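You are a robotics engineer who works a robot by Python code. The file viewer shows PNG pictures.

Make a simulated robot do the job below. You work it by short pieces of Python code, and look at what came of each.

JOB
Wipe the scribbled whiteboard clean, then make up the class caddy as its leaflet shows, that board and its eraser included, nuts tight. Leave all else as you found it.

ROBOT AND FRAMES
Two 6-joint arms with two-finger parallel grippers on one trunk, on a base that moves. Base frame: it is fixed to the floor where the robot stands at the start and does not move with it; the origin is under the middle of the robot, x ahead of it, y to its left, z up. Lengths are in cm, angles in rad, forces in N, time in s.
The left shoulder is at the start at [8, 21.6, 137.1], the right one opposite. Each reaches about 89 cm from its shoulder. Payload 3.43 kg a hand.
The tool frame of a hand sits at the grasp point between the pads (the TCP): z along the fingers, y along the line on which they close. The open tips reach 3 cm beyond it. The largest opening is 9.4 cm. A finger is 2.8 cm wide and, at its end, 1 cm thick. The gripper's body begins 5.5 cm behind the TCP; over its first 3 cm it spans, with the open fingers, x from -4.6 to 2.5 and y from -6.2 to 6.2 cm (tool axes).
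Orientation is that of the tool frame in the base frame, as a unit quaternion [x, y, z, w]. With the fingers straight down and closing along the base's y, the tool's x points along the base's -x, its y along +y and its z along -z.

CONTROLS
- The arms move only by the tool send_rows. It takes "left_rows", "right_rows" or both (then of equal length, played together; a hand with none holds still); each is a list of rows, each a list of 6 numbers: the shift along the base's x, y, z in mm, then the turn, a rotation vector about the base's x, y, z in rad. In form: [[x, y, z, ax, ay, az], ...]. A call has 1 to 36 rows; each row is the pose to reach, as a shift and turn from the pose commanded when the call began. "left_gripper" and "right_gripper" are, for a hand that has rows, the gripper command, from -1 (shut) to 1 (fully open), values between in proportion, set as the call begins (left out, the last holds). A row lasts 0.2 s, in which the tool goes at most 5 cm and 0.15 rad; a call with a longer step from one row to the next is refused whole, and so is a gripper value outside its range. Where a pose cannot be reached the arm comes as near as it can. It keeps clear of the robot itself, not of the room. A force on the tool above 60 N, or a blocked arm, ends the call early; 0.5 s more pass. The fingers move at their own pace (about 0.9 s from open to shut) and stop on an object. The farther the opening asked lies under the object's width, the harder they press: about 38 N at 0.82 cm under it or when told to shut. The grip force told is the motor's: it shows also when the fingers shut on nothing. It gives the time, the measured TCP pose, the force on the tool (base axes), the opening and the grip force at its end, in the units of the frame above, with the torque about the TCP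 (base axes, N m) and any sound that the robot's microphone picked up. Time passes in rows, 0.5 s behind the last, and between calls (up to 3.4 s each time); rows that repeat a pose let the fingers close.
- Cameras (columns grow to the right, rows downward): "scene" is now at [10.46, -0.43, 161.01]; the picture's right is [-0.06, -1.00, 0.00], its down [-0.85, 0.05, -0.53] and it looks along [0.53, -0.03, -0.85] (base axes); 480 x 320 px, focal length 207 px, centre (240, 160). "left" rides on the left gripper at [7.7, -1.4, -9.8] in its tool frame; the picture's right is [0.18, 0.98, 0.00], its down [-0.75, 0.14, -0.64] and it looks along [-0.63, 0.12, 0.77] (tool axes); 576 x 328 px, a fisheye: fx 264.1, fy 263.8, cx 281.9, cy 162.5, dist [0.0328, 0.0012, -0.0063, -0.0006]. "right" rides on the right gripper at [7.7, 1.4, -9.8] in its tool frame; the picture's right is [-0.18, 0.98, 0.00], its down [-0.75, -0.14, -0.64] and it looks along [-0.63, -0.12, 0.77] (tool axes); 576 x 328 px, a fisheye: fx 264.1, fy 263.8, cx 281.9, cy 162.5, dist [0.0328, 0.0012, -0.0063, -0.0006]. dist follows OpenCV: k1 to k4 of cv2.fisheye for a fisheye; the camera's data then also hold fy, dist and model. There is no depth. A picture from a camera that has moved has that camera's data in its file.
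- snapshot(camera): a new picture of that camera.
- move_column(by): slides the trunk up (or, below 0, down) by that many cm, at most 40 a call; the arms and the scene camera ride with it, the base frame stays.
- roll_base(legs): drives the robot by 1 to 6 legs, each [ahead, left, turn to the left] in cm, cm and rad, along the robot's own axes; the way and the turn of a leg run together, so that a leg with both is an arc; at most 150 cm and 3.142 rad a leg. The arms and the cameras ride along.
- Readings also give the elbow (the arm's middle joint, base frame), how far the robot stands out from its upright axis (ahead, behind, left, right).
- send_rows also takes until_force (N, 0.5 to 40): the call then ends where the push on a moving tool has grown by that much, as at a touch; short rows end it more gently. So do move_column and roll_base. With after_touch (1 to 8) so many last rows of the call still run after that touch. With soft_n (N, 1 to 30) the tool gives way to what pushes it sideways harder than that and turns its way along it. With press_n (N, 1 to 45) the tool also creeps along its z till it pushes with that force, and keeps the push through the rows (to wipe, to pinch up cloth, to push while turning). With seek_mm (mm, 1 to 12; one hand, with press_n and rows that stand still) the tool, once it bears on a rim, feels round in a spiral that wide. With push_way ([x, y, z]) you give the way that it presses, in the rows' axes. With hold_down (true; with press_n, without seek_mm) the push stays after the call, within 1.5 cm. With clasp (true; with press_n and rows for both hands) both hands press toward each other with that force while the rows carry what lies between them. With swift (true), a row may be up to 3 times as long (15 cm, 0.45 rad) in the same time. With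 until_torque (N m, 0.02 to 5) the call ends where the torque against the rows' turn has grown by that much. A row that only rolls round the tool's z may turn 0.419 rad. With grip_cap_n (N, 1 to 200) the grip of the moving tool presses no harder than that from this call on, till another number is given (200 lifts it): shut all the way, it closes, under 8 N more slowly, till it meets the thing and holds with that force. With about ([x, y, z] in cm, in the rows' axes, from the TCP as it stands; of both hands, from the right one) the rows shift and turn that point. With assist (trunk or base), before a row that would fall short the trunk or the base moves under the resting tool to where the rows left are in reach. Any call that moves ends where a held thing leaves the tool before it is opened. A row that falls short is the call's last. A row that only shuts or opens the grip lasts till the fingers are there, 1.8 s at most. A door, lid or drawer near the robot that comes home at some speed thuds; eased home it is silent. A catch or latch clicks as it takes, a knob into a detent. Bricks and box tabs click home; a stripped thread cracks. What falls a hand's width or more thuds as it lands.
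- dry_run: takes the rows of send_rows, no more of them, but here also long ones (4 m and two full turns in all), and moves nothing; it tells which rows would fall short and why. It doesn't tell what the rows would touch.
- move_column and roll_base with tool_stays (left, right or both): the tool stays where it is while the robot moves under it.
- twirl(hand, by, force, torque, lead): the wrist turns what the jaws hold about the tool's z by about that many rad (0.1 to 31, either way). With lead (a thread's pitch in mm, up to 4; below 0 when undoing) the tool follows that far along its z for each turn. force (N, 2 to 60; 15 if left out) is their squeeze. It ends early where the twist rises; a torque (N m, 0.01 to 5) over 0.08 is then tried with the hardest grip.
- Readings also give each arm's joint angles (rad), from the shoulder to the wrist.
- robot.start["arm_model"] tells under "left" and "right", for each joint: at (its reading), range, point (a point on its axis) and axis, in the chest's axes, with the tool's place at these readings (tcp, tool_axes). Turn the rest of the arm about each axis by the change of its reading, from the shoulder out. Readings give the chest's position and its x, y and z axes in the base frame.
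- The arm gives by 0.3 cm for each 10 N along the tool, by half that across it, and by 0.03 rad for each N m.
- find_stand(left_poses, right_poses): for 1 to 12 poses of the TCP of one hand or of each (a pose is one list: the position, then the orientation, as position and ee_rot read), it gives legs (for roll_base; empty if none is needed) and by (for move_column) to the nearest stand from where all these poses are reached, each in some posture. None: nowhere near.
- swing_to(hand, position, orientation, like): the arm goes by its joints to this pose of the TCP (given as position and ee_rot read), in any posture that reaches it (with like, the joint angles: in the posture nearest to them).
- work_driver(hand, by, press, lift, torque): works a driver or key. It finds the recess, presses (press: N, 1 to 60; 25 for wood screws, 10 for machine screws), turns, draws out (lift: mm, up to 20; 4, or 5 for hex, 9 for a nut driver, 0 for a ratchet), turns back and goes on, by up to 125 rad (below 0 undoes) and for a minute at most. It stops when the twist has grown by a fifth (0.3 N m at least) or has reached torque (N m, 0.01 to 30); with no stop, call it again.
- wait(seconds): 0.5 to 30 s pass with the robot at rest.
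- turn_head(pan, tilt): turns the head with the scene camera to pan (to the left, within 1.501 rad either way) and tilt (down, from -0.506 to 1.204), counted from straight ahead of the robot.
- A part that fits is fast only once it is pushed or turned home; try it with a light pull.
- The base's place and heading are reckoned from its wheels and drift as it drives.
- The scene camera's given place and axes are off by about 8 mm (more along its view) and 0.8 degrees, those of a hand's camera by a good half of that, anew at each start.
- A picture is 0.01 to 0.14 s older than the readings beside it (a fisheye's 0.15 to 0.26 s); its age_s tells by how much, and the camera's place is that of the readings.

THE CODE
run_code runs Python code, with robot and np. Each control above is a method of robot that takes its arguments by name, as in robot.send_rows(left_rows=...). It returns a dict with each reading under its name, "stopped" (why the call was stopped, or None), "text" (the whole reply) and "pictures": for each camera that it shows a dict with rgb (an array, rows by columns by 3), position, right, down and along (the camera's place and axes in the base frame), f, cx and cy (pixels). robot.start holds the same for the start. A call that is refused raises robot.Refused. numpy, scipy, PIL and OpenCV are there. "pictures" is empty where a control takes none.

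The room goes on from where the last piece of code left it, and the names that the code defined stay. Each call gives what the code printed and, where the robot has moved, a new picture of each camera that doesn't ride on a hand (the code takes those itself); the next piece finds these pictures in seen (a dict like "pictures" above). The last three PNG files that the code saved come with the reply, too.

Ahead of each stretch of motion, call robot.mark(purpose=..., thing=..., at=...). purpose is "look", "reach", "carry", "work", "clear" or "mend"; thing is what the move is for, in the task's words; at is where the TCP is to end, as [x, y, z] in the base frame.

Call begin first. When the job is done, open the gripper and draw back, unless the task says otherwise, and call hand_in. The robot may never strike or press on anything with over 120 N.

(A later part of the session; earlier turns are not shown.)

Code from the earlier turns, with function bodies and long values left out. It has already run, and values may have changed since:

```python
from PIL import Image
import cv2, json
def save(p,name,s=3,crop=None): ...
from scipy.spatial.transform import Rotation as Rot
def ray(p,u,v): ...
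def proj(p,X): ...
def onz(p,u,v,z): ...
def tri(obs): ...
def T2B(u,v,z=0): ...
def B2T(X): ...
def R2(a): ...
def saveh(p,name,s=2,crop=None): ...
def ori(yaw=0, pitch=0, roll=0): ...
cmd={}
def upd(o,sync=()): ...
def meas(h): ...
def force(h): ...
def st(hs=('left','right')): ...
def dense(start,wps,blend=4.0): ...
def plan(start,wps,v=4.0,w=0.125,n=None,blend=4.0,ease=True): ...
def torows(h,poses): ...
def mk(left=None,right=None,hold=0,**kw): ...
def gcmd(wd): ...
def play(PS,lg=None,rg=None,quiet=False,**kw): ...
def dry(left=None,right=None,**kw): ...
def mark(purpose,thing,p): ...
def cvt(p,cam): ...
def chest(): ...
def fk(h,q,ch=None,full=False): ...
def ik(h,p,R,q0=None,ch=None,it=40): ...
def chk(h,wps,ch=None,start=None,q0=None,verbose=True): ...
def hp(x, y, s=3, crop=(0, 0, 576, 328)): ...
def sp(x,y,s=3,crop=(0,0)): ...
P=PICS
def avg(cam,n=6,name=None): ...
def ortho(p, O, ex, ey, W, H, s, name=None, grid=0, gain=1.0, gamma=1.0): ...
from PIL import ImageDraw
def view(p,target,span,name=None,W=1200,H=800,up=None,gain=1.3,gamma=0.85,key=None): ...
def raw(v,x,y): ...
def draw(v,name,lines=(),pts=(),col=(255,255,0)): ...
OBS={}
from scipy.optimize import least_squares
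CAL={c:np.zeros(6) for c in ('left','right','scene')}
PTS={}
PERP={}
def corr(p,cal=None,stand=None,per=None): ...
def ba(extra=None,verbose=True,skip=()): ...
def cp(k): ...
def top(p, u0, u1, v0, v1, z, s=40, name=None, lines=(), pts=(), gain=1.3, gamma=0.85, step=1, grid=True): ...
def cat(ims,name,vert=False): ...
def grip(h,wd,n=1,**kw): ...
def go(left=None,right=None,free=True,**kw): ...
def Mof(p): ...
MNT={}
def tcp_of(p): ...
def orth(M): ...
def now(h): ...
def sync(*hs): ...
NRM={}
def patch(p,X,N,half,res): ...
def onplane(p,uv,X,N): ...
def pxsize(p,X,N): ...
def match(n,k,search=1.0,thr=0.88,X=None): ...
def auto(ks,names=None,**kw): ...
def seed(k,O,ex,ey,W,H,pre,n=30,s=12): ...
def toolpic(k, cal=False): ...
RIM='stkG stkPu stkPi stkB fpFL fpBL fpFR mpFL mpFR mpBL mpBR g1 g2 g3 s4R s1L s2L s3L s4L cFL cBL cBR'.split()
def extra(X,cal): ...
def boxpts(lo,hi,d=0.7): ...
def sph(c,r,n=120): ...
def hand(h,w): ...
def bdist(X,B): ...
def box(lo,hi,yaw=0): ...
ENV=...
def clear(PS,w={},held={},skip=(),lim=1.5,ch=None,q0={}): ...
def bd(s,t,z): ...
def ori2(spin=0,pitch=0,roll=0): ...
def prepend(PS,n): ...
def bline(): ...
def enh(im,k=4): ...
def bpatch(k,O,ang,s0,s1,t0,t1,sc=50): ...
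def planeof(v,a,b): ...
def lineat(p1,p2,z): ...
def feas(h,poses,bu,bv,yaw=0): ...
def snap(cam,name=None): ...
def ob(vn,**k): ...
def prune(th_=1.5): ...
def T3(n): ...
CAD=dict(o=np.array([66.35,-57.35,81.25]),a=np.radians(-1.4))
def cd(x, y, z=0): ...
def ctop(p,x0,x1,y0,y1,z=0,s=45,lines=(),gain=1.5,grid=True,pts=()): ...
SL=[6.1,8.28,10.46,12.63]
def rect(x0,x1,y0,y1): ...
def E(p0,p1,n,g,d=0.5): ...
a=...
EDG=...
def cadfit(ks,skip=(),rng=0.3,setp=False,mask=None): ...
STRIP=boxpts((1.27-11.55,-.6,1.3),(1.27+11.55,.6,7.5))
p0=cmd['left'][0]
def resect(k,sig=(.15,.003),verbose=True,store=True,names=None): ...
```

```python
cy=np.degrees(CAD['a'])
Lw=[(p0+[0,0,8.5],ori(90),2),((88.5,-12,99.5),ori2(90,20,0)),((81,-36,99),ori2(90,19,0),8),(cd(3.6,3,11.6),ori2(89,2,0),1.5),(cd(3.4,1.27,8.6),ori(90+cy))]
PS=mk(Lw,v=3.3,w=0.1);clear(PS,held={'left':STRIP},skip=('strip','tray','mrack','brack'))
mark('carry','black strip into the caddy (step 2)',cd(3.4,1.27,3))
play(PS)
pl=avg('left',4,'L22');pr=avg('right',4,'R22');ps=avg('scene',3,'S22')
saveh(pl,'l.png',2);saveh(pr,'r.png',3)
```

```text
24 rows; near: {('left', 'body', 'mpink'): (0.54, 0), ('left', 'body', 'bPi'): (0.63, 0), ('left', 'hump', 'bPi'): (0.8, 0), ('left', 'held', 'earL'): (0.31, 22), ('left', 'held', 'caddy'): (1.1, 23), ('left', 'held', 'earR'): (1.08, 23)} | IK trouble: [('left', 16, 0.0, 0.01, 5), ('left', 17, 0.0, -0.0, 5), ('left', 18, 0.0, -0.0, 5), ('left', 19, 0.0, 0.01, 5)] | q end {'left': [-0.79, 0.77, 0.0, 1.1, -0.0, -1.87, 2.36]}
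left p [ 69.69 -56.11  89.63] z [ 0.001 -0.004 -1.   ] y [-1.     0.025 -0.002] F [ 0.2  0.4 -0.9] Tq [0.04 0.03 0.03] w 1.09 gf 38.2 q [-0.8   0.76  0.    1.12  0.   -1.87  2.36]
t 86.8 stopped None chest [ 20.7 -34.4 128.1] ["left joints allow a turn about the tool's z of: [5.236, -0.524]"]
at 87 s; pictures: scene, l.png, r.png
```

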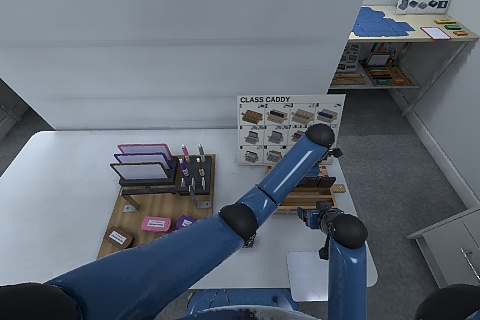

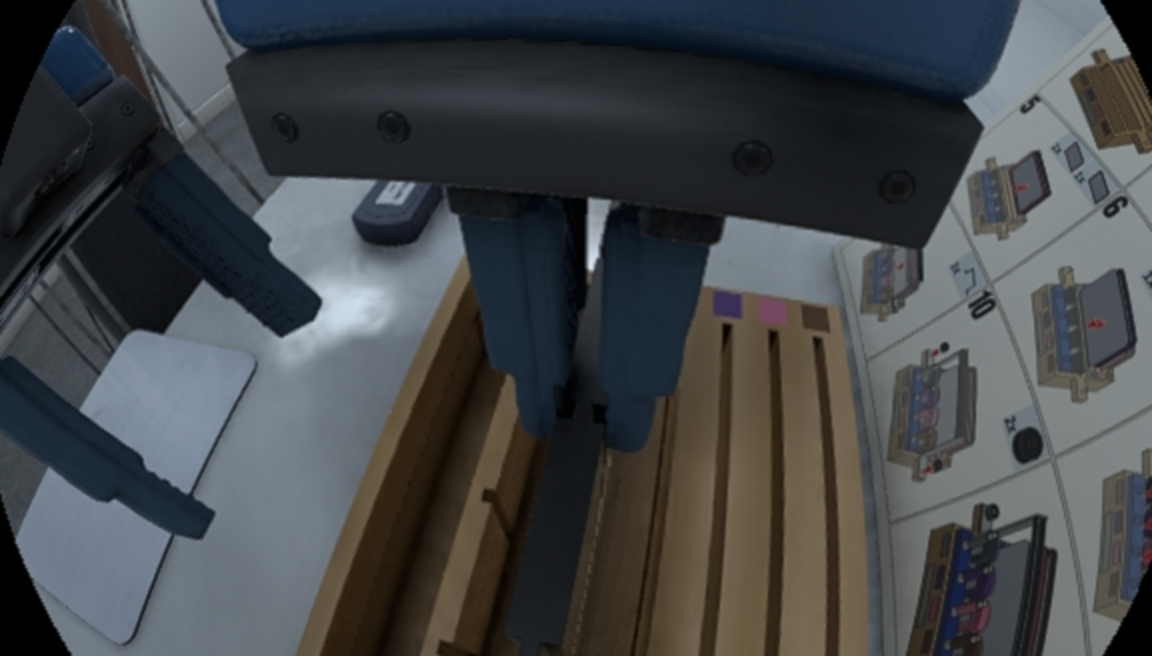

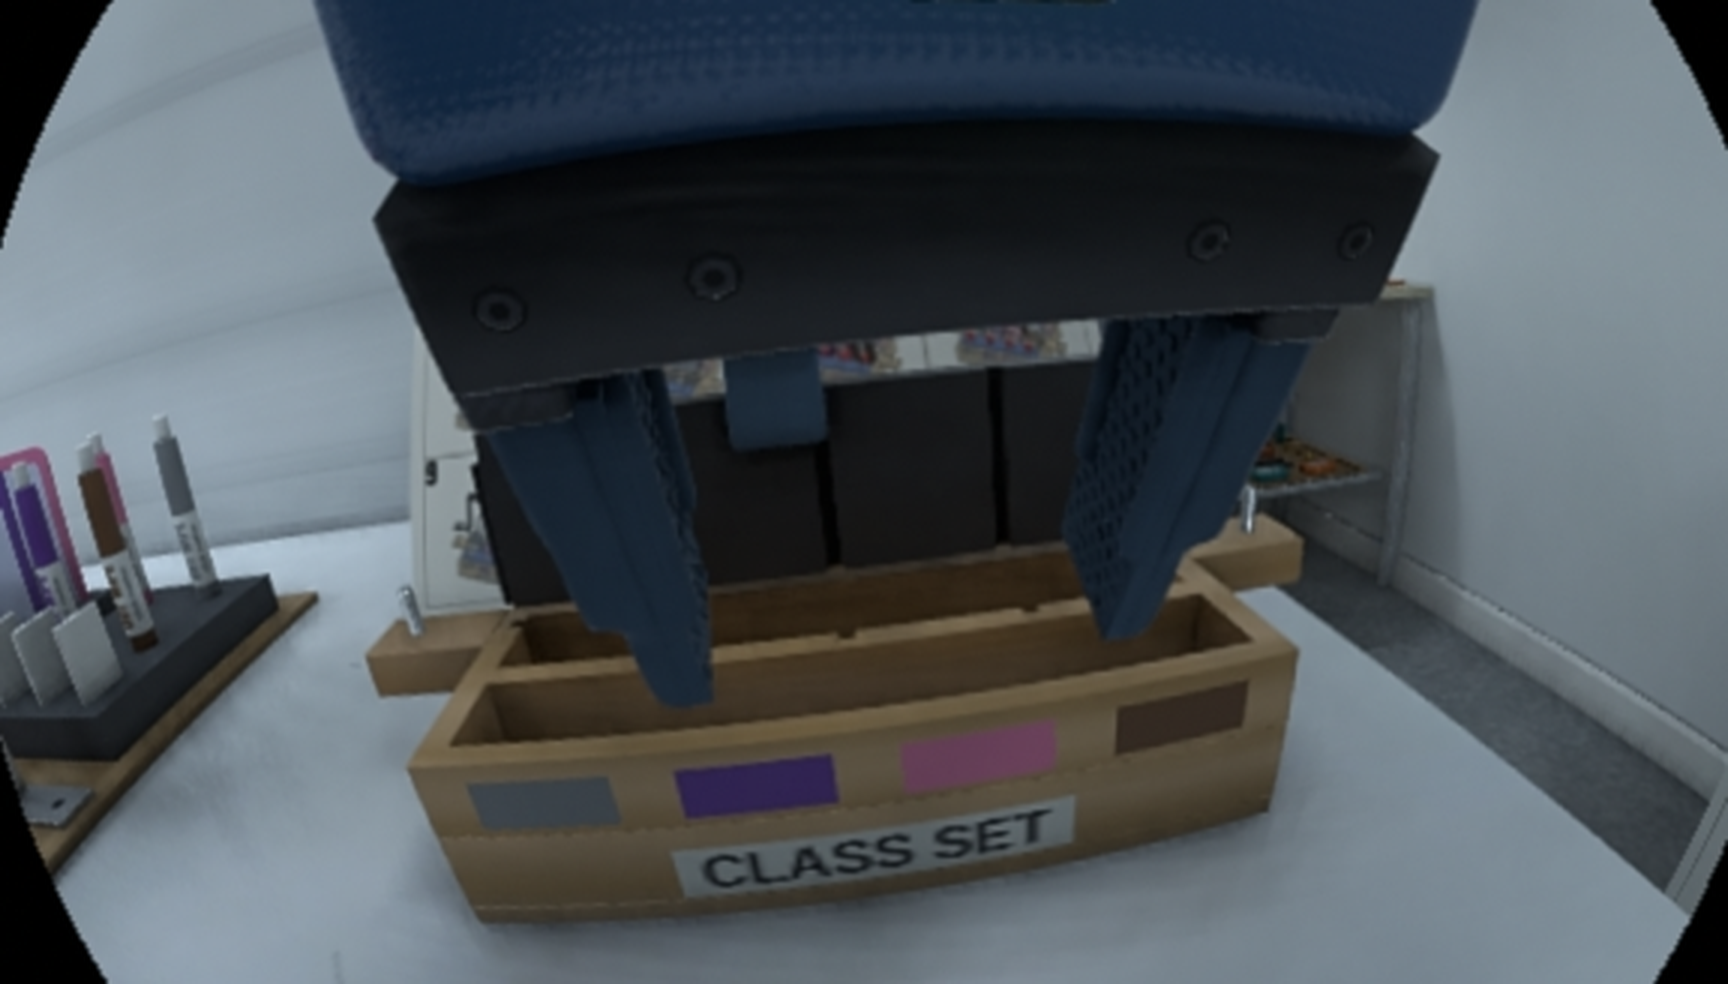

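```python
def toc(X,cad=None):
    cad=cad or CAD;d=np.atleast_2d(X)-cad['o'];a=cad['a'];return np.c_[d[:,0]*np.cos(a)+d[:,1]*np.sin(a),-d[:,0]*np.sin(a)+d[:,1]*np.cos(a),d[:,2]]
def edges(p,skip=(),rng=.3,mask=None):
    im=p['rgb'].astype(np.float32);H,W=im.shape[:2];t=np.linspace(-1,1,25)*rng;out=[]
    for x,n,g in EDG:
        if g in skip or (mask and mask(x)): continue
        X=np.array([cd(*(x+n*a)) for a in (t[0],t[-1])]);X=X[0]+np.linspace(0,1,25)[:,None]*(X[1]-X[0]);uv=proj(p,X).astype(np.float32)
        if uv.min()<3 or uv[:,0].max()>W-4 or uv[:,1].max()>H-4: continue
        c=cv2.remap(im,uv[None,:,0],uv[None,:,1],cv2.INTER_CUBIC)[0];a_=c[:4].mean(0);z_=c[-4:].mean(0)
        if not(a_[0]>a_[2]*1.15 and a_[0]>a_[1]*1.04 and z_[0]>z_[2]*1.15 and a_[0]>z_[0]*1.15): continue
        gr=-np.diff(c[:,0]);j=gr.argmax()
        if j<2 or j>21: continue
        m=np.clip(gr-0.4*gr[j],0,None)*(np.abs(np.arange(24)-j)<6);d=(m*(t[1:]+t[:-1])/2).sum()/m.sum()
        out.append((x,n,proj(p,cd(*(x+n*d)))[0],np.linalg.norm(uv[-1]-uv[0])/(2*rng)))
    return out
STATIC=[n for n in NRM if n[:2] in('LA','LB','lx','ln') or n=='speck'];CADF=[n for n in NRM if n[:3]=='stk' or n[:2]=='CF']
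CADREF=dict(CAD);CLOC={n:toc(PTS[n])[0] for n in CADF}
def locate(k,skip=(),cs=(.02,.001),rng=.3,mask=None,upd_=False,quiet=False):
    p=P[k];x=np.zeros(9);cad0=dict(CAD);PERP.pop(k,None)
    so={n:match(n,k) for n in STATIC if n in PTS and len(OBS[n])>=3};so={n:m for n,m in so.items() if m}
    co={n:match(n,k) for n in CADF if len(OBS[n])>=3};co={n:m for n,m in co.items() if m}
    cadof=lambda x:dict(o=cad0['o']+np.r_[x[6:8],0],a=cad0['a']+x[8])
    for it in range(3):
        CAD.update(cadof(x));q=corr(p,per=x[:6]);ed=edges(q,skip,rng if it==0 else .2,mask);M=Mof(q)
        D=np.array([M.T@ray(q,*e[2])[1] for e in ed]).reshape(-1,3);ex=np.array([e[0] for e in ed]).reshape(-1,2);en=np.array([e[1] for e in ed]).reshape(-1,2);er=np.array([min(e[3],14) for e in ed])
        def f(x,parts=False):
            q=corr(p,per=x[:6]);c=cadof(x);d=D@Mof(q).T;X=q['position']+d*((c['o'][2]-q['position'][2])/d[:,2])[:,None]
            r1=((toc(X,c)[:,:2]-ex)*en).sum(1)*er/0.8 if len(ed) else np.zeros(0)
            r2=(proj(q,np.array([PTS[n] for n in so]))-np.array(list(so.values()))).ravel()/0.7 if so else np.zeros(0)
            Rz=Rot.from_euler('z',c['a']);r3=(proj(q,c['o']+Rz.apply([CLOC[n] for n in co]))-np.array(list(co.values()))).ravel()/0.7 if co else np.zeros(0)
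            if parts: return r1,r2,r3
            rb=lambda r:np.sign(r)*np.sqrt(np.log1p(r*r))
            return np.r_[rb(r1),rb(r2),rb(r3),x[:3]/.09,x[3:6]/.0022,x[6:8]/cs[0],x[8]/cs[1]]
        x=least_squares(f,x,x_scale=np.r_[[.1]*3,[.002]*3,.1,.1,.005]).x
    PERP[k]=x[:6];CAD.update(cadof(x) if upd_ else cad0);M=Mof(corr(p))
    if not quiet: print(k,'edges',len(ed),'static',len(so),'cad',len(co),'med',[np.median(np.abs(r)).round(2) if len(r) else None for r in f(x,True)],'dpos',(M@x[:3]).round(2),'drot',(M@x[3:6]).round(4),'dcad',x[6:8].round(2),np.degrees(x[8]).round(2))
    if p['cam']!='scene': return true_tcp(k)
def true_tcp(k):
    q=cp(k);t,Rm=MNT[q['cam']];c=CAL[q['cam']];Mm=Rm.as_matrix();t2=t+Mm@c[:3];R=Rot.from_matrix(orth(Mof(q)@(Mm@cv2.Rodrigues(c[3:].copy())[0]).T))
    return q['position']-R.apply(t2),R
TL=locate('L22');TR=locate('R22')
print('left tcp in caddy',toc(TL[0]),(Rot.from_euler('z',-CAD['a'])*TL[1]).as_matrix().round(4))
def cfront(p,x,y0,y1,z0,z1,s=50,gain=2.5,lines=()):
    im=Image.fromarray(ortho(p,cd(x,y1,z1),cd(0,-1)-cd(0,0),(0,0,-1),y1-y0,z1-z0,s,gain=gain,gamma=.7));dr=ImageDraw.Draw(im,'RGBA')
    f=lambda X:((y1-X[0])*s-0.5,(z1-X[1])*s-0.5)
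    for z in np.arange(np.ceil(z0),z1): y=f((0,z))[1];dr.line([(0,y),(im.width,y)],fill=(0,255,255,60));dr.text((2,y-10),'%g'%z,fill=(255,255,0))
    for v in np.arange(np.ceil(y0),y1): x_=f((v,0))[0];dr.line([(x_,0),(x_,im.height)],fill=(0,255,255,60));dr.text((x_+2,2),'%g'%v,fill=(255,255,0))
    for L in lines: dr.line([f(X) for X in L],fill=(255,0,0,190))
    return im
cfront(cp('R22'),2.8,-14,14,-2,9,60).save('a.png')
zt=toc(TL[0])[0][2]-1.3
cat([ctop(cp('L22'),1,6,-7,2,zt,90,gain=3),ctop(cp('L22'),1,6,-7,2,zt-6.2,90,gain=3)],'b')
```

```text
L22 edges 195 static 25 cad 1 med [np.float64(0.3), np.float64(0.34), np.float64(1.52)] dpos [ 0.01  0.04 -0.05] drot [ 0.002 -0.002  0.   ] dcad [ 0.01 -0.01] -0.03
R22 edges 160 static 2 cad 10 med [np.float64(0.22), np.float64(0.13), np.float64(0.2)] dpos [ 0.14 -0.    0.12] drot [-0.002 -0.001  0.002] dcad [-0.01  0.  ] -0.02
left tcp in caddy [[3.373 1.31  8.378]] [[-0.    -1.     0.005]
 [-1.     0.    -0.004]
 [ 0.004 -0.005 -1.   ]]
at 87 s; pictures: a.png, b.png
```

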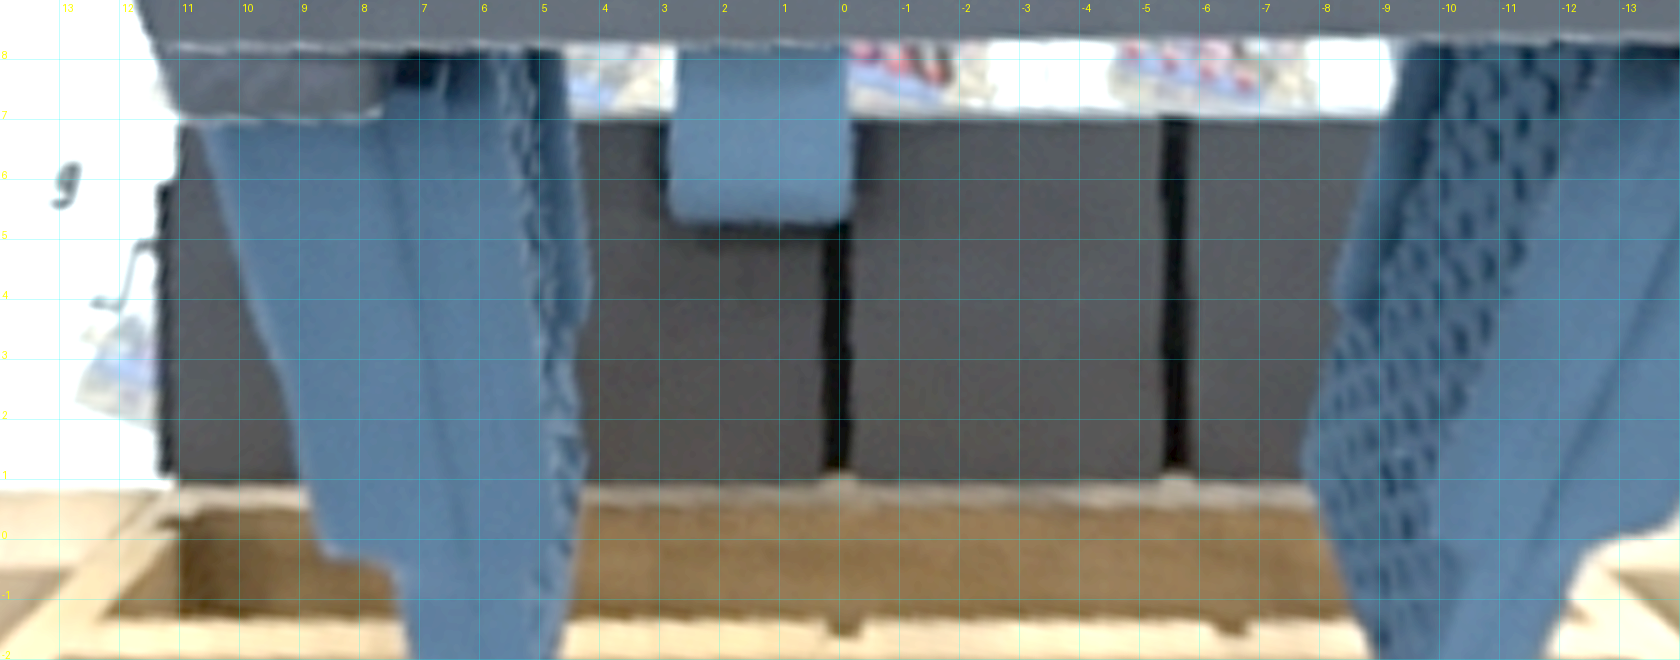

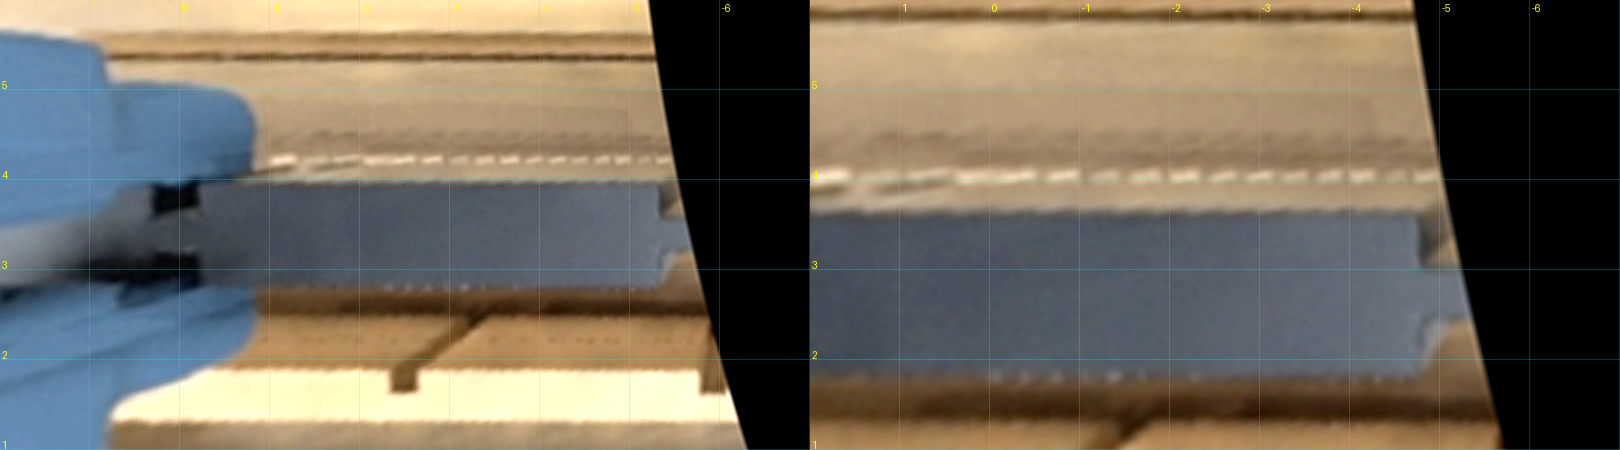

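```python
cmd['left']=TL
go([(cd(3.38,1.27,3.15),TL[1])],free=False,v=0.5,until_force=3)
pl=avg('left',3,'L23');pr=avg('right',3,'R23')
T=locate('L23');print(toc(T[0]));saveh(pr,'r.png',2)
```

```text
left p [ 69.82 -56.06  88.98] z [ 0.001 -0.004 -1.   ] y [-1.     0.025 -0.002] F [ 0.4 -0.3 -1.1] Tq [ 0.01  0.01 -0.01] w 1.09 gf 38.2 q [-0.79  0.76  0.    1.09  0.   -1.84  2.36]
t 88.2 stopped stopped in row 5 (left hand): the force on the tool changed by as much as was asked; the commanded pose now lies on the row's line, as far along as the tool got chest [ 20.7 -34.4 128.1] ["left joints allow a turn about the tool's z of: [5.236, -0.524]", "stopped in row 5 (left hand): the force on the tool changed by as much as was asked; the commanded pose now lies on the row's line, as far along as the tool got"]
L23 edges 195 static 25 cad 1 med [np.float64(0.31), np.float64(0.39), np.float64(1.54)] dpos [ 0.    0.05 -0.17] drot [ 0.    -0.002 -0.   ] dcad [ 0.01 -0.01] -0.03
[[3.489 1.281 7.553]]
at 88 s; pictures: scene, r.png
```

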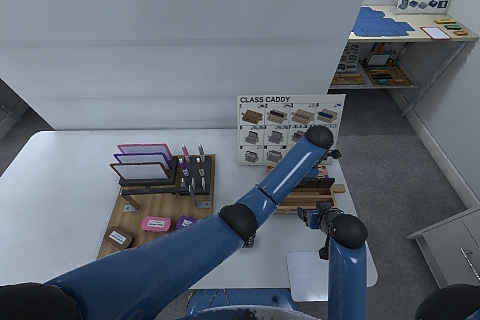

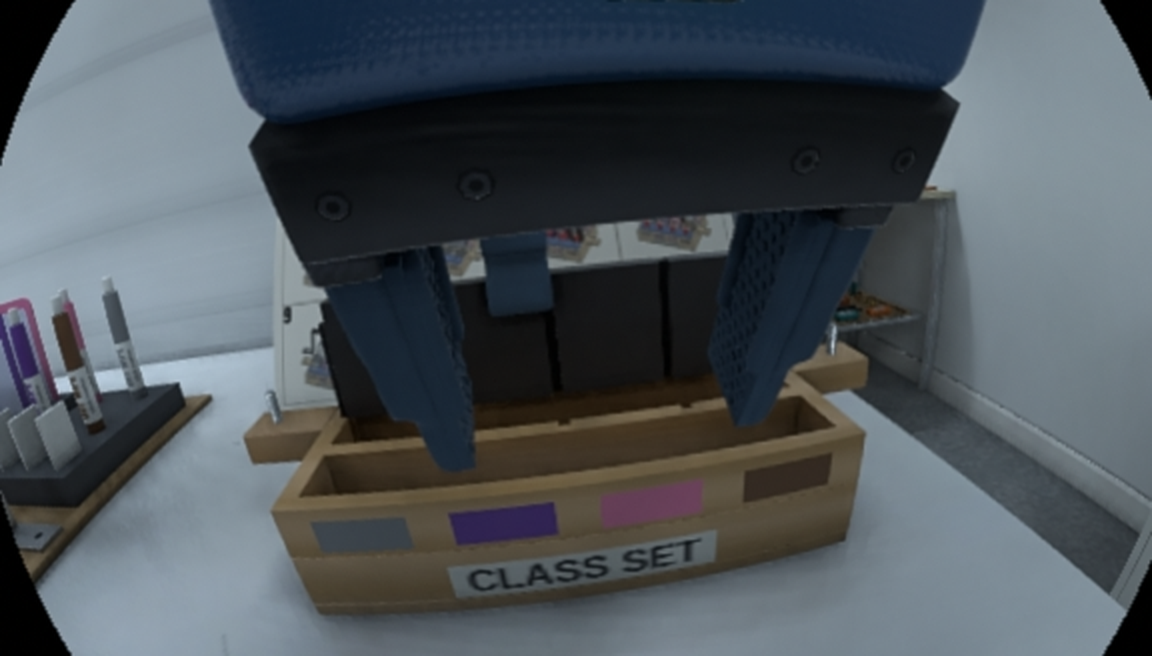

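```python
cmd['left']=T
go([(cd(3.35,1.27,7.7),T[1],0),(cd(3.35,1.27,3.15),T[1])],free=False,v=0.4,until_force=3)
pl=avg('left',3,'L23');pr=avg('right',3,'R23')
T=locate('L23');print(toc(T[0]),(Rot.from_euler('z',-CAD['a'])*T[1]).as_matrix().round(4));saveh(pr,'r.png',2)
```

```text
left p [ 69.7  -55.98  84.58] z [ 0.001 -0.004 -1.   ] y [-1.     0.025 -0.002] F [ 0.4 -0.1 -0.8] Tq [-0.03  0.02  0.  ] w 1.09 gf 38.0 q [-0.8   0.74  0.    0.99  0.   -1.72  2.36]
t 91.4 stopped None chest [ 20.7 -34.4 128.1] ["left joints allow a turn about the tool's z of: [5.236, -0.524]"]
L23 edges 203 static 21 cad 0 med [np.float64(0.31), np.float64(0.2), None] dpos [ 0.11  0.   -0.  ] drot [ 0.001 -0.001 -0.002] dcad [ 0.01 -0.02] -0.04
[[3.4   1.303 3.296]] [[ 0.    -1.     0.006]
 [-1.    -0.    -0.004]
 [ 0.004 -0.006 -1.   ]]
at 91 s; pictures: scene, r.png
```

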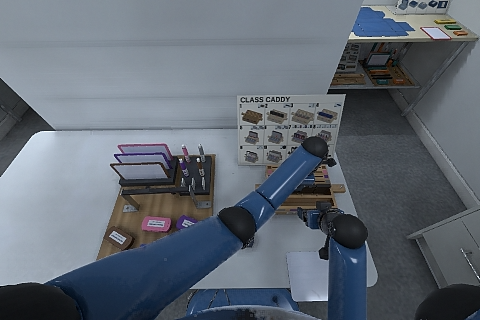

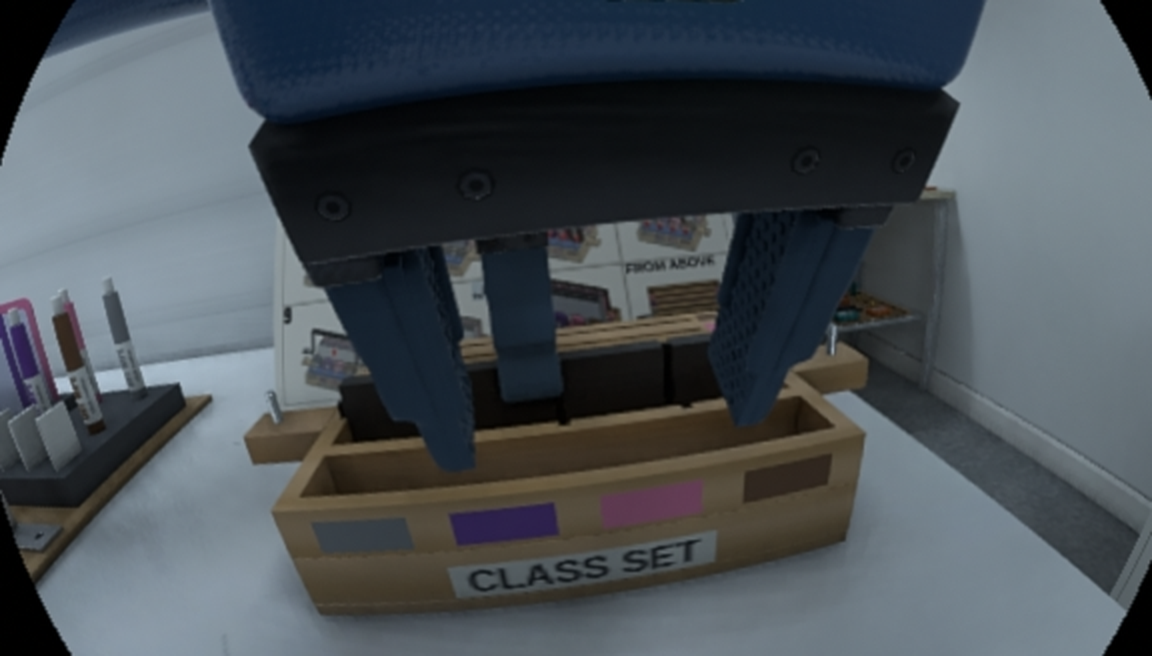

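```python
cmd['left']=T
mark('clear','black strip',cd(3.4,1.3,8))
PS=mk([(T[0]+[0,0,5.5],T[1])],v=3)
play(prepend(PS,4),lg=2.6)
pl=avg('left',3,'L24');pr=avg('right',3,'R24')
locate('R24',skip=('mb',));T=locate('L24',skip=('mb',))
cfront(cp('R24'),2.8,-14,14,-2,4,60).save('a.png')
ctop(cp('L24'),-1,6,-7,13,0.9,70,gain=2.2).save('b.png')
view(cp('L22'),PTS['lnut']+[0,-5.5,-3],16,'c',W=1200,H=800,up=np.array([0,0,1.]),gain=1.8)
```

```text
left p [ 69.7  -56.15  90.19] z [ 0.005 -0.007 -1.   ] y [-1.     0.025 -0.005] F [ 0.2  0.2 -0.1] Tq [-0.01 -0.01  0.01] w 2.63 gf 0.1 q [-0.8   0.76  0.    1.12  0.   -1.87  2.36]
t 93.6 stopped None chest [ 20.7 -34.4 128.1] ["left joints allow a turn about the tool's z of: [5.236, -0.524]"]
R24 edges 227 static 11 cad 10 med [np.float64(0.23), np.float64(0.21), np.float64(0.16)] dpos [ 0.07 -0.04  0.08] drot [-0.     0.     0.001] dcad [-0.    0.01] -0.0
L24 edges 192 static 26 cad 0 med [np.float64(0.33), np.float64(0.37), None] dpos [-0.06  0.03 -0.37] drot [-0.001 -0.001  0.003] dcad [ 0.01 -0.01] -0.03
at 94 s; pictures: scene, a.png, b.png, c.png
```

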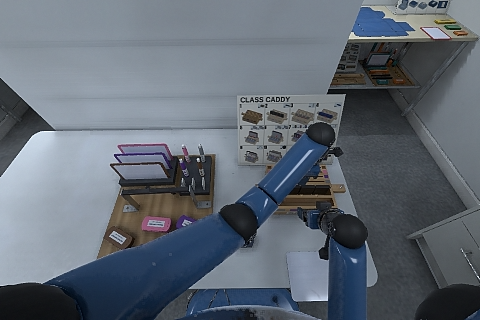

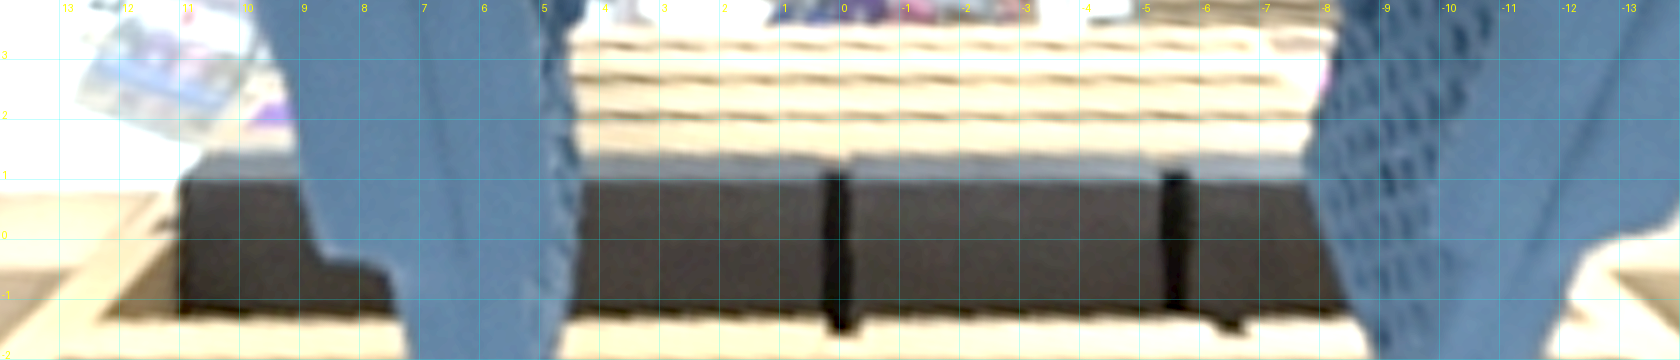

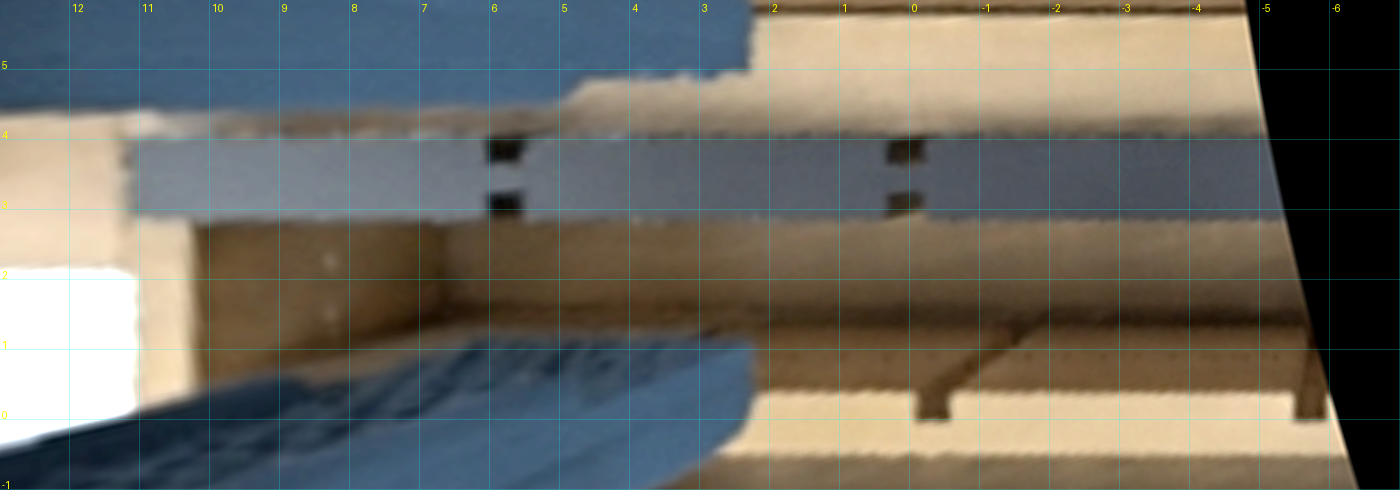

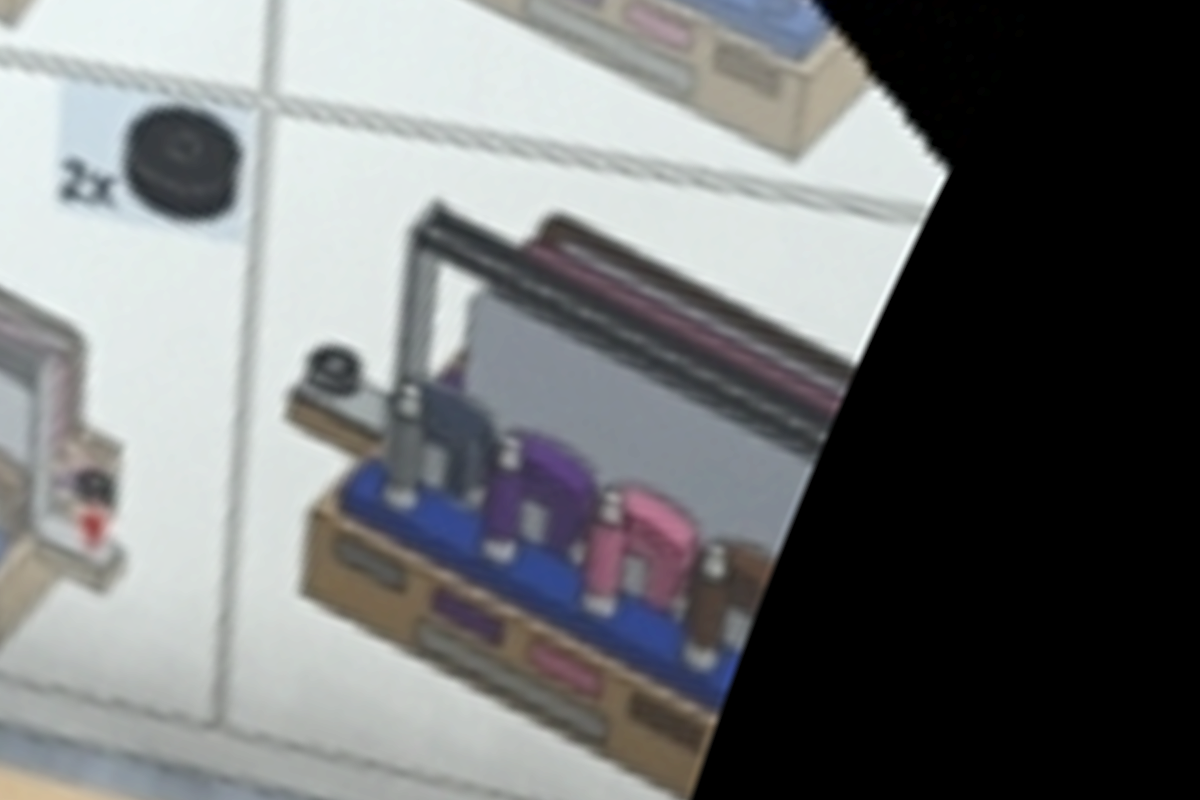

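```python
del ENV['strip'];ENV['cstrip']=(cd(3.4,0,0),np.array([.6,11.1,1.0]),Rot.from_euler('z',CAD['a']).as_matrix())
DV={1:np.array([72.85,-11.95,82.45]),2:np.array([72.85,-15.88,82.45]),3:np.array([72.85,-19.88,82.45])}
for i,X in DV.items(): ENV['d%d'%i]=box(X-[1.65,.18,6],X+[1.65,.18,0])
RD=ori(0,12)
def dgrip(X): return X+[-0.25,0,-1.55]-RD.apply([0,0,3])
sync();c,C=chest();ch2=(c+[0,0,5],C);cm=dict(cmd)
for h in cmd: cmd[h]=(cmd[h][0]+[0,0,5],cmd[h][1])
Lw=[((73,-32,100),ori2(90,22,0),10),((70,0,101),ori2(80,28,0),10),((66,17,100),ori2(70,28,0))]
Rw=[((58,-54,93.5),ori(0,30)),((70.5,-29,92.5),ori(0,16),5),(dgrip(DV[3])+[0,0,4.5],RD)]
PS=mk(Lw,Rw);clear(PS,w={'right':2.0},ch=ch2)
cmd['left']=PS['left'][-1]
for i in (3,2,1):
    cmd['right']=(dgrip(DV[i])+[0,0,6],RD);clear(mk(None,[(dgrip(DV[i]),RD)]),w={'right':2.0},ch=ch2,lim=1.0,skip=('d%d'%i,))
cmd.update(cm)
```

```text
21 rows; near: {'hands': (5.78, 3)} | IK trouble: [('left', 3, 0.0, 0.01, 5), ('left', 4, 0.0, 0.0, 5), ('left', 5, 0.0, 0.01, 5)] | q end {'left': [0.85, 0.3, 0.0, 2.0, 0.38, -1.93, 0.59], 'right': [-0.76, 0.54, 0.0, 1.28, -0.14, -1.67, 0.72]}
4 rows; near: {('right', 'body', 'hupR'): (0.77, 3), ('right', 'body', 'hbar'): (0.97, 3)} | IK trouble: [] | q end {'right': [-0.76, 0.53, 0.0, 1.16, -0.14, -1.54, 0.74]}
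4 rows; near: {('right', 'body', 'hupR'): (0.77, 3), ('right', 'body', 'hbar'): (0.97, 3)} | IK trouble: [] | q end {'right': [-0.82, 0.64, 0.0, 0.98, -0.15, -1.47, 0.8]}
4 rows; near: {('right', 'body', 'hbar'): (0.97, 3), ('right', 'body', 'hupR'): (0.85, 3)} | IK trouble: [] | q end {'right': [-0.86, 0.77, 0.0, 0.74, -0.16, -1.37, 0.86]}
at 94 s; pictures: none, as the robot has not moved
```

```python
RD=ori(0,9.5)
mark('reach','white divider (step 3)',dgrip(DV[3]))
o=robot.move_column(by=5.0);upd(o);sync()
Lw=[((73,-33,99),ori2(90,25,0),10),((70,0,100),ori2(80,30,0),10),((66,17,99),ori2(70,28,0))]
Rw=[((58,-54,93.5),ori(0,30)),((70.5,-29,92.5),ori(0,16),5),(dgrip(DV[3])+[0,0,4.0],RD)]
PS=mk(Lw,Rw);clear(PS,w={'right':2.0})
play(PS,rg=2.0)
pr=avg('right',3,'R25');pl=avg('left',3,'L25')
saveh(pr,'r.png',2)
top(cp('R25'),69,77,-23,-9,82.45,70,'a',pts=list(DV.values()),gain=1.3)
```

```text
21 rows; near: {'hands': (5.55, 3)} | IK trouble: [] | q end {'left': [0.86, 0.29, 0.0, 1.99, 0.38, -1.91, 0.58], 'right': [-0.75, 0.56, 0.0, 1.24, -0.11, -1.68, 0.71]}
left p [66.09 16.99 99.02] z [ 0.47   0.006 -0.883] y [-0.831  0.338 -0.441] F [-0.2 -0.3 -0.9] Tq [ 0.03 -0.    0.01] w 2.63 gf 0.1 q [ 0.85  0.29  0.    1.99  0.37 -1.91  0.58]
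right p [ 71.98 -19.95  87.9 ] z [ 0.165  0.    -0.986] y [-0.002  1.    -0.   ] F [ 0.4 -0.9  0.9] Tq [-0.02 -0.01  0.02] w 1.96 gf 0.0 q [-0.75  0.56  0.    1.25 -0.12 -1.68  0.71]
t 99.6 stopped None chest [ 20.8 -34.3 132.9] ["left joints allow a turn about the tool's z of: [3.491, -2.269]", "right joints allow a turn about the tool's z of: [2.269, -3.665]"]
at 100 s; pictures: scene, r.png, a.png
```

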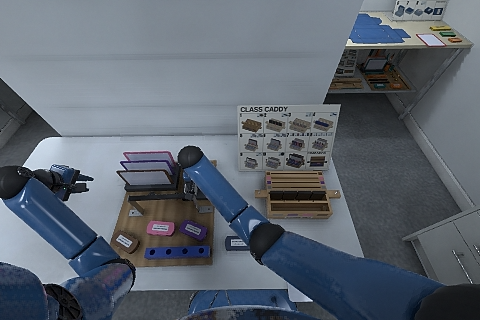

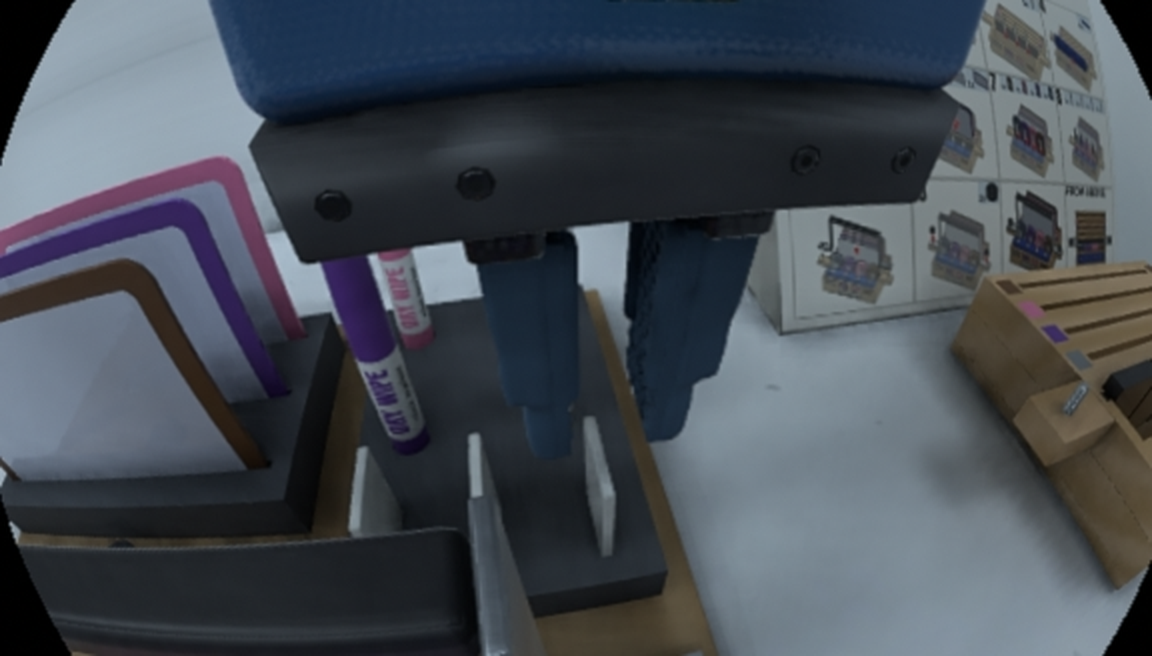

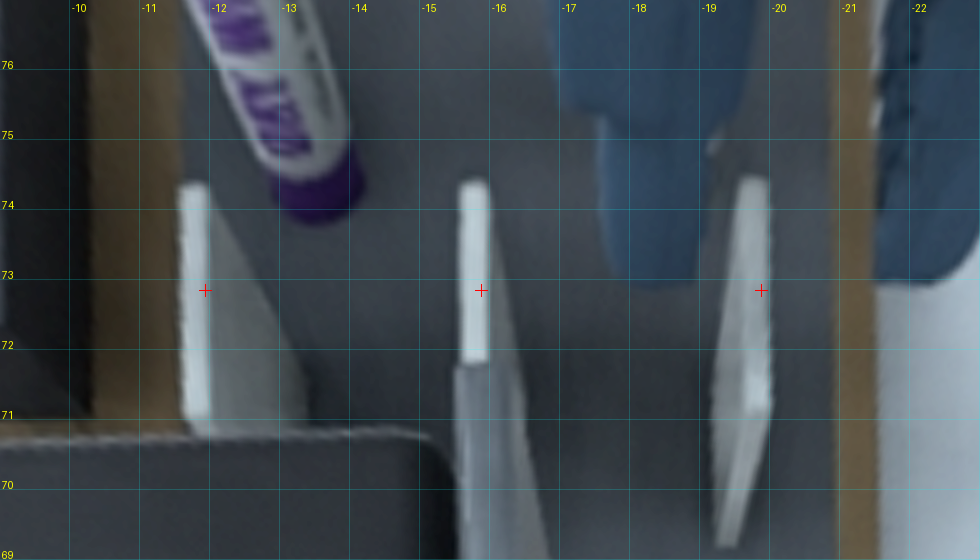

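```python
DV={1:np.array([72.72,-11.82,82.45]),2:np.array([72.75,-15.79,82.45]),3:np.array([72.78,-19.82,82.45])}
def pickdiv(i,k):
    cmd['right']=true_tcp(k)
    go(right=[(dgrip(DV[i]),RD)],free=False,v=1.6,quiet=True)
    grip('right',0,quiet=True);st(('right',))
    return avg('right',3,'Rd%d'%i)
pickdiv(3,'R25')
T=true_tcp('Rd3');print(T[0])
def ortho_t(k,O,ex,ey,W,H,s=80,**kw):
    return Image.fromarray(ortho(toolpic(k,True),O,ex,ey,W,H,s,**kw))
saveh(P['Rd3'],'r.png',3,(190,30,390,230))
```

```text
right p [ 71.94 -19.79  83.89] z [ 0.166  0.006 -0.986] y [0.    1.    0.006] F [0.2 0.2 0.3] Tq [-0.01 -0.01  0.  ] w 0.28 gf 38.4 q [-0.75  0.55  0.    1.14 -0.11 -1.56  0.73]
t 101.9 stopped None chest [ 20.7 -34.2 133. ] ['left_mean force: [-0.12, 0.03, 0.11]', 'right_mean force: [-0.09, 0.11, -0.06]', "right joints allow a turn about the tool's z of: [2.269, -3.665]"]
[ 71.905 -19.833  83.907]
at 102 s; pictures: scene, r.png
```

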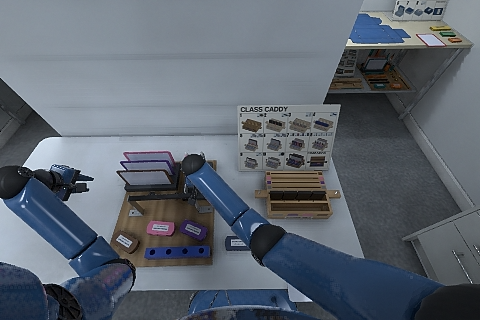

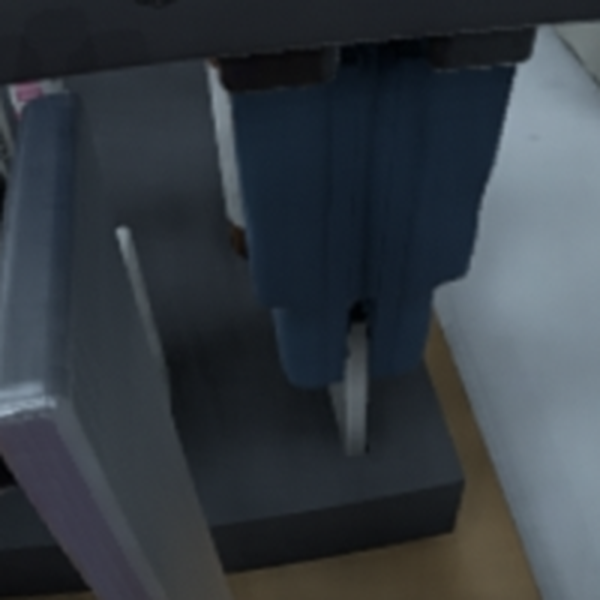

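```python
DIV=RD.inv().apply(boxpts((0.87-1.65,-.19,-7.5),(0.87+1.65,.19,-1.45),.4))
def RC(R): return Rot.from_euler('z',CAD['a'])*R
def carrydiv(i,y,k):
    cmd['right']=true_tcp(k);p0,R0_=cmd['right']
    Rw=[(p0+[0,0,7.2],R0_,2.5),((71,-30,91.6),ori(0,13),5),(cd(0.7,y+2.5,10.2),RC(ori(0,11)),1.5),(cd(0.61,y,8.85),RC(RD))]
    PS=mk(None,Rw,v=3.5);clear(PS,held={'right':DIV},lim=0.7,skip=('d%d'%i,'mrack','tray'))
    return PS
PS=carrydiv(3,-5.65,'Rd3')
```

```text
17 rows; near: {('right', 'held', 'cstrip'): (0.35, 16)} | IK trouble: [] | q end {'right': [0.17, 0.08, 0.0, 2.03, 0.03, -1.95, -0.16]}
at 102 s; pictures: none, as the robot has not moved
```

```python
mark('carry','white divider into its grooves (step 3)',cd(0.61,-5.68,3.3))
play(PS);del ENV['d3']
def divview(k,y,T=None):
    T=T or true_tcp(k);c=toc(T[0])[0];print('tcp in caddy',c.round(3),(Rot.from_euler('z',-CAD['a'])*T[1]*RD.inv()).as_rotvec().round(4))
    p=cp(k);v=view(p,cd(1,y,1.5),7,W=900,H=1100,gain=2.0,gamma=.7,up=np.array([1.,0,1]),key='dv')
    Rr=T[1]*RD.inv();B=[T[0]+Rr.apply(x) for x in ((-.78,.19,-1.45),(-.78,.19,-7.5),(-.78,-.19,-7.5),(-.78,-.19,-1.45))]+[T[0]+Rr.apply((-.78,.19,-1.45))]
    G=[([cd(*q,0) for q in rect(-.25,.17,y-.26,y+.26)],'red'),([cd(*q,1.0) for q in rect(2.8,3.2,y-.26+.03,y+.26+.03)],'red')]
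    draw(v,'a',[(B,'lime'),([T[0]+Rr.apply(x) for x in ((-.78,.19,-7.5),(2.52,.19,-7.5),(2.52,.19,-1.45))],'lime')]+G)
pr=avg('right',4,'R26');T=locate('R26',skip=('mb',));divview('R26',-5.68);saveh(pr,'r.png',2)
```

```text
right p [ 66.8  -62.98  90.13] z [ 0.163 -0.003 -0.987] y [0.022 1.    0.001] F [0.1 0.4 0.1] Tq [ 0.04  0.02 -0.01] w 0.28 gf 37.8 q [ 0.18  0.08  0.    2.03  0.03 -1.95 -0.16]
t 105.8 stopped None chest [ 20.7 -34.2 133. ] ["right joints allow a turn about the tool's z of: [3.142, -2.793]"]
R26 edges 285 static 18 cad 1 med [np.float64(0.26), np.float64(0.21), np.float64(0.54)] dpos [-0.01 -0.02 -0.14] drot [-0.001 -0.003 -0.002] dcad [ 0.01 -0.  ] -0.01
tcp in caddy [ 0.593 -5.731  8.776] [-0.001 -0.003  0.001]
at 106 s; pictures: scene, a.png, r.png
```

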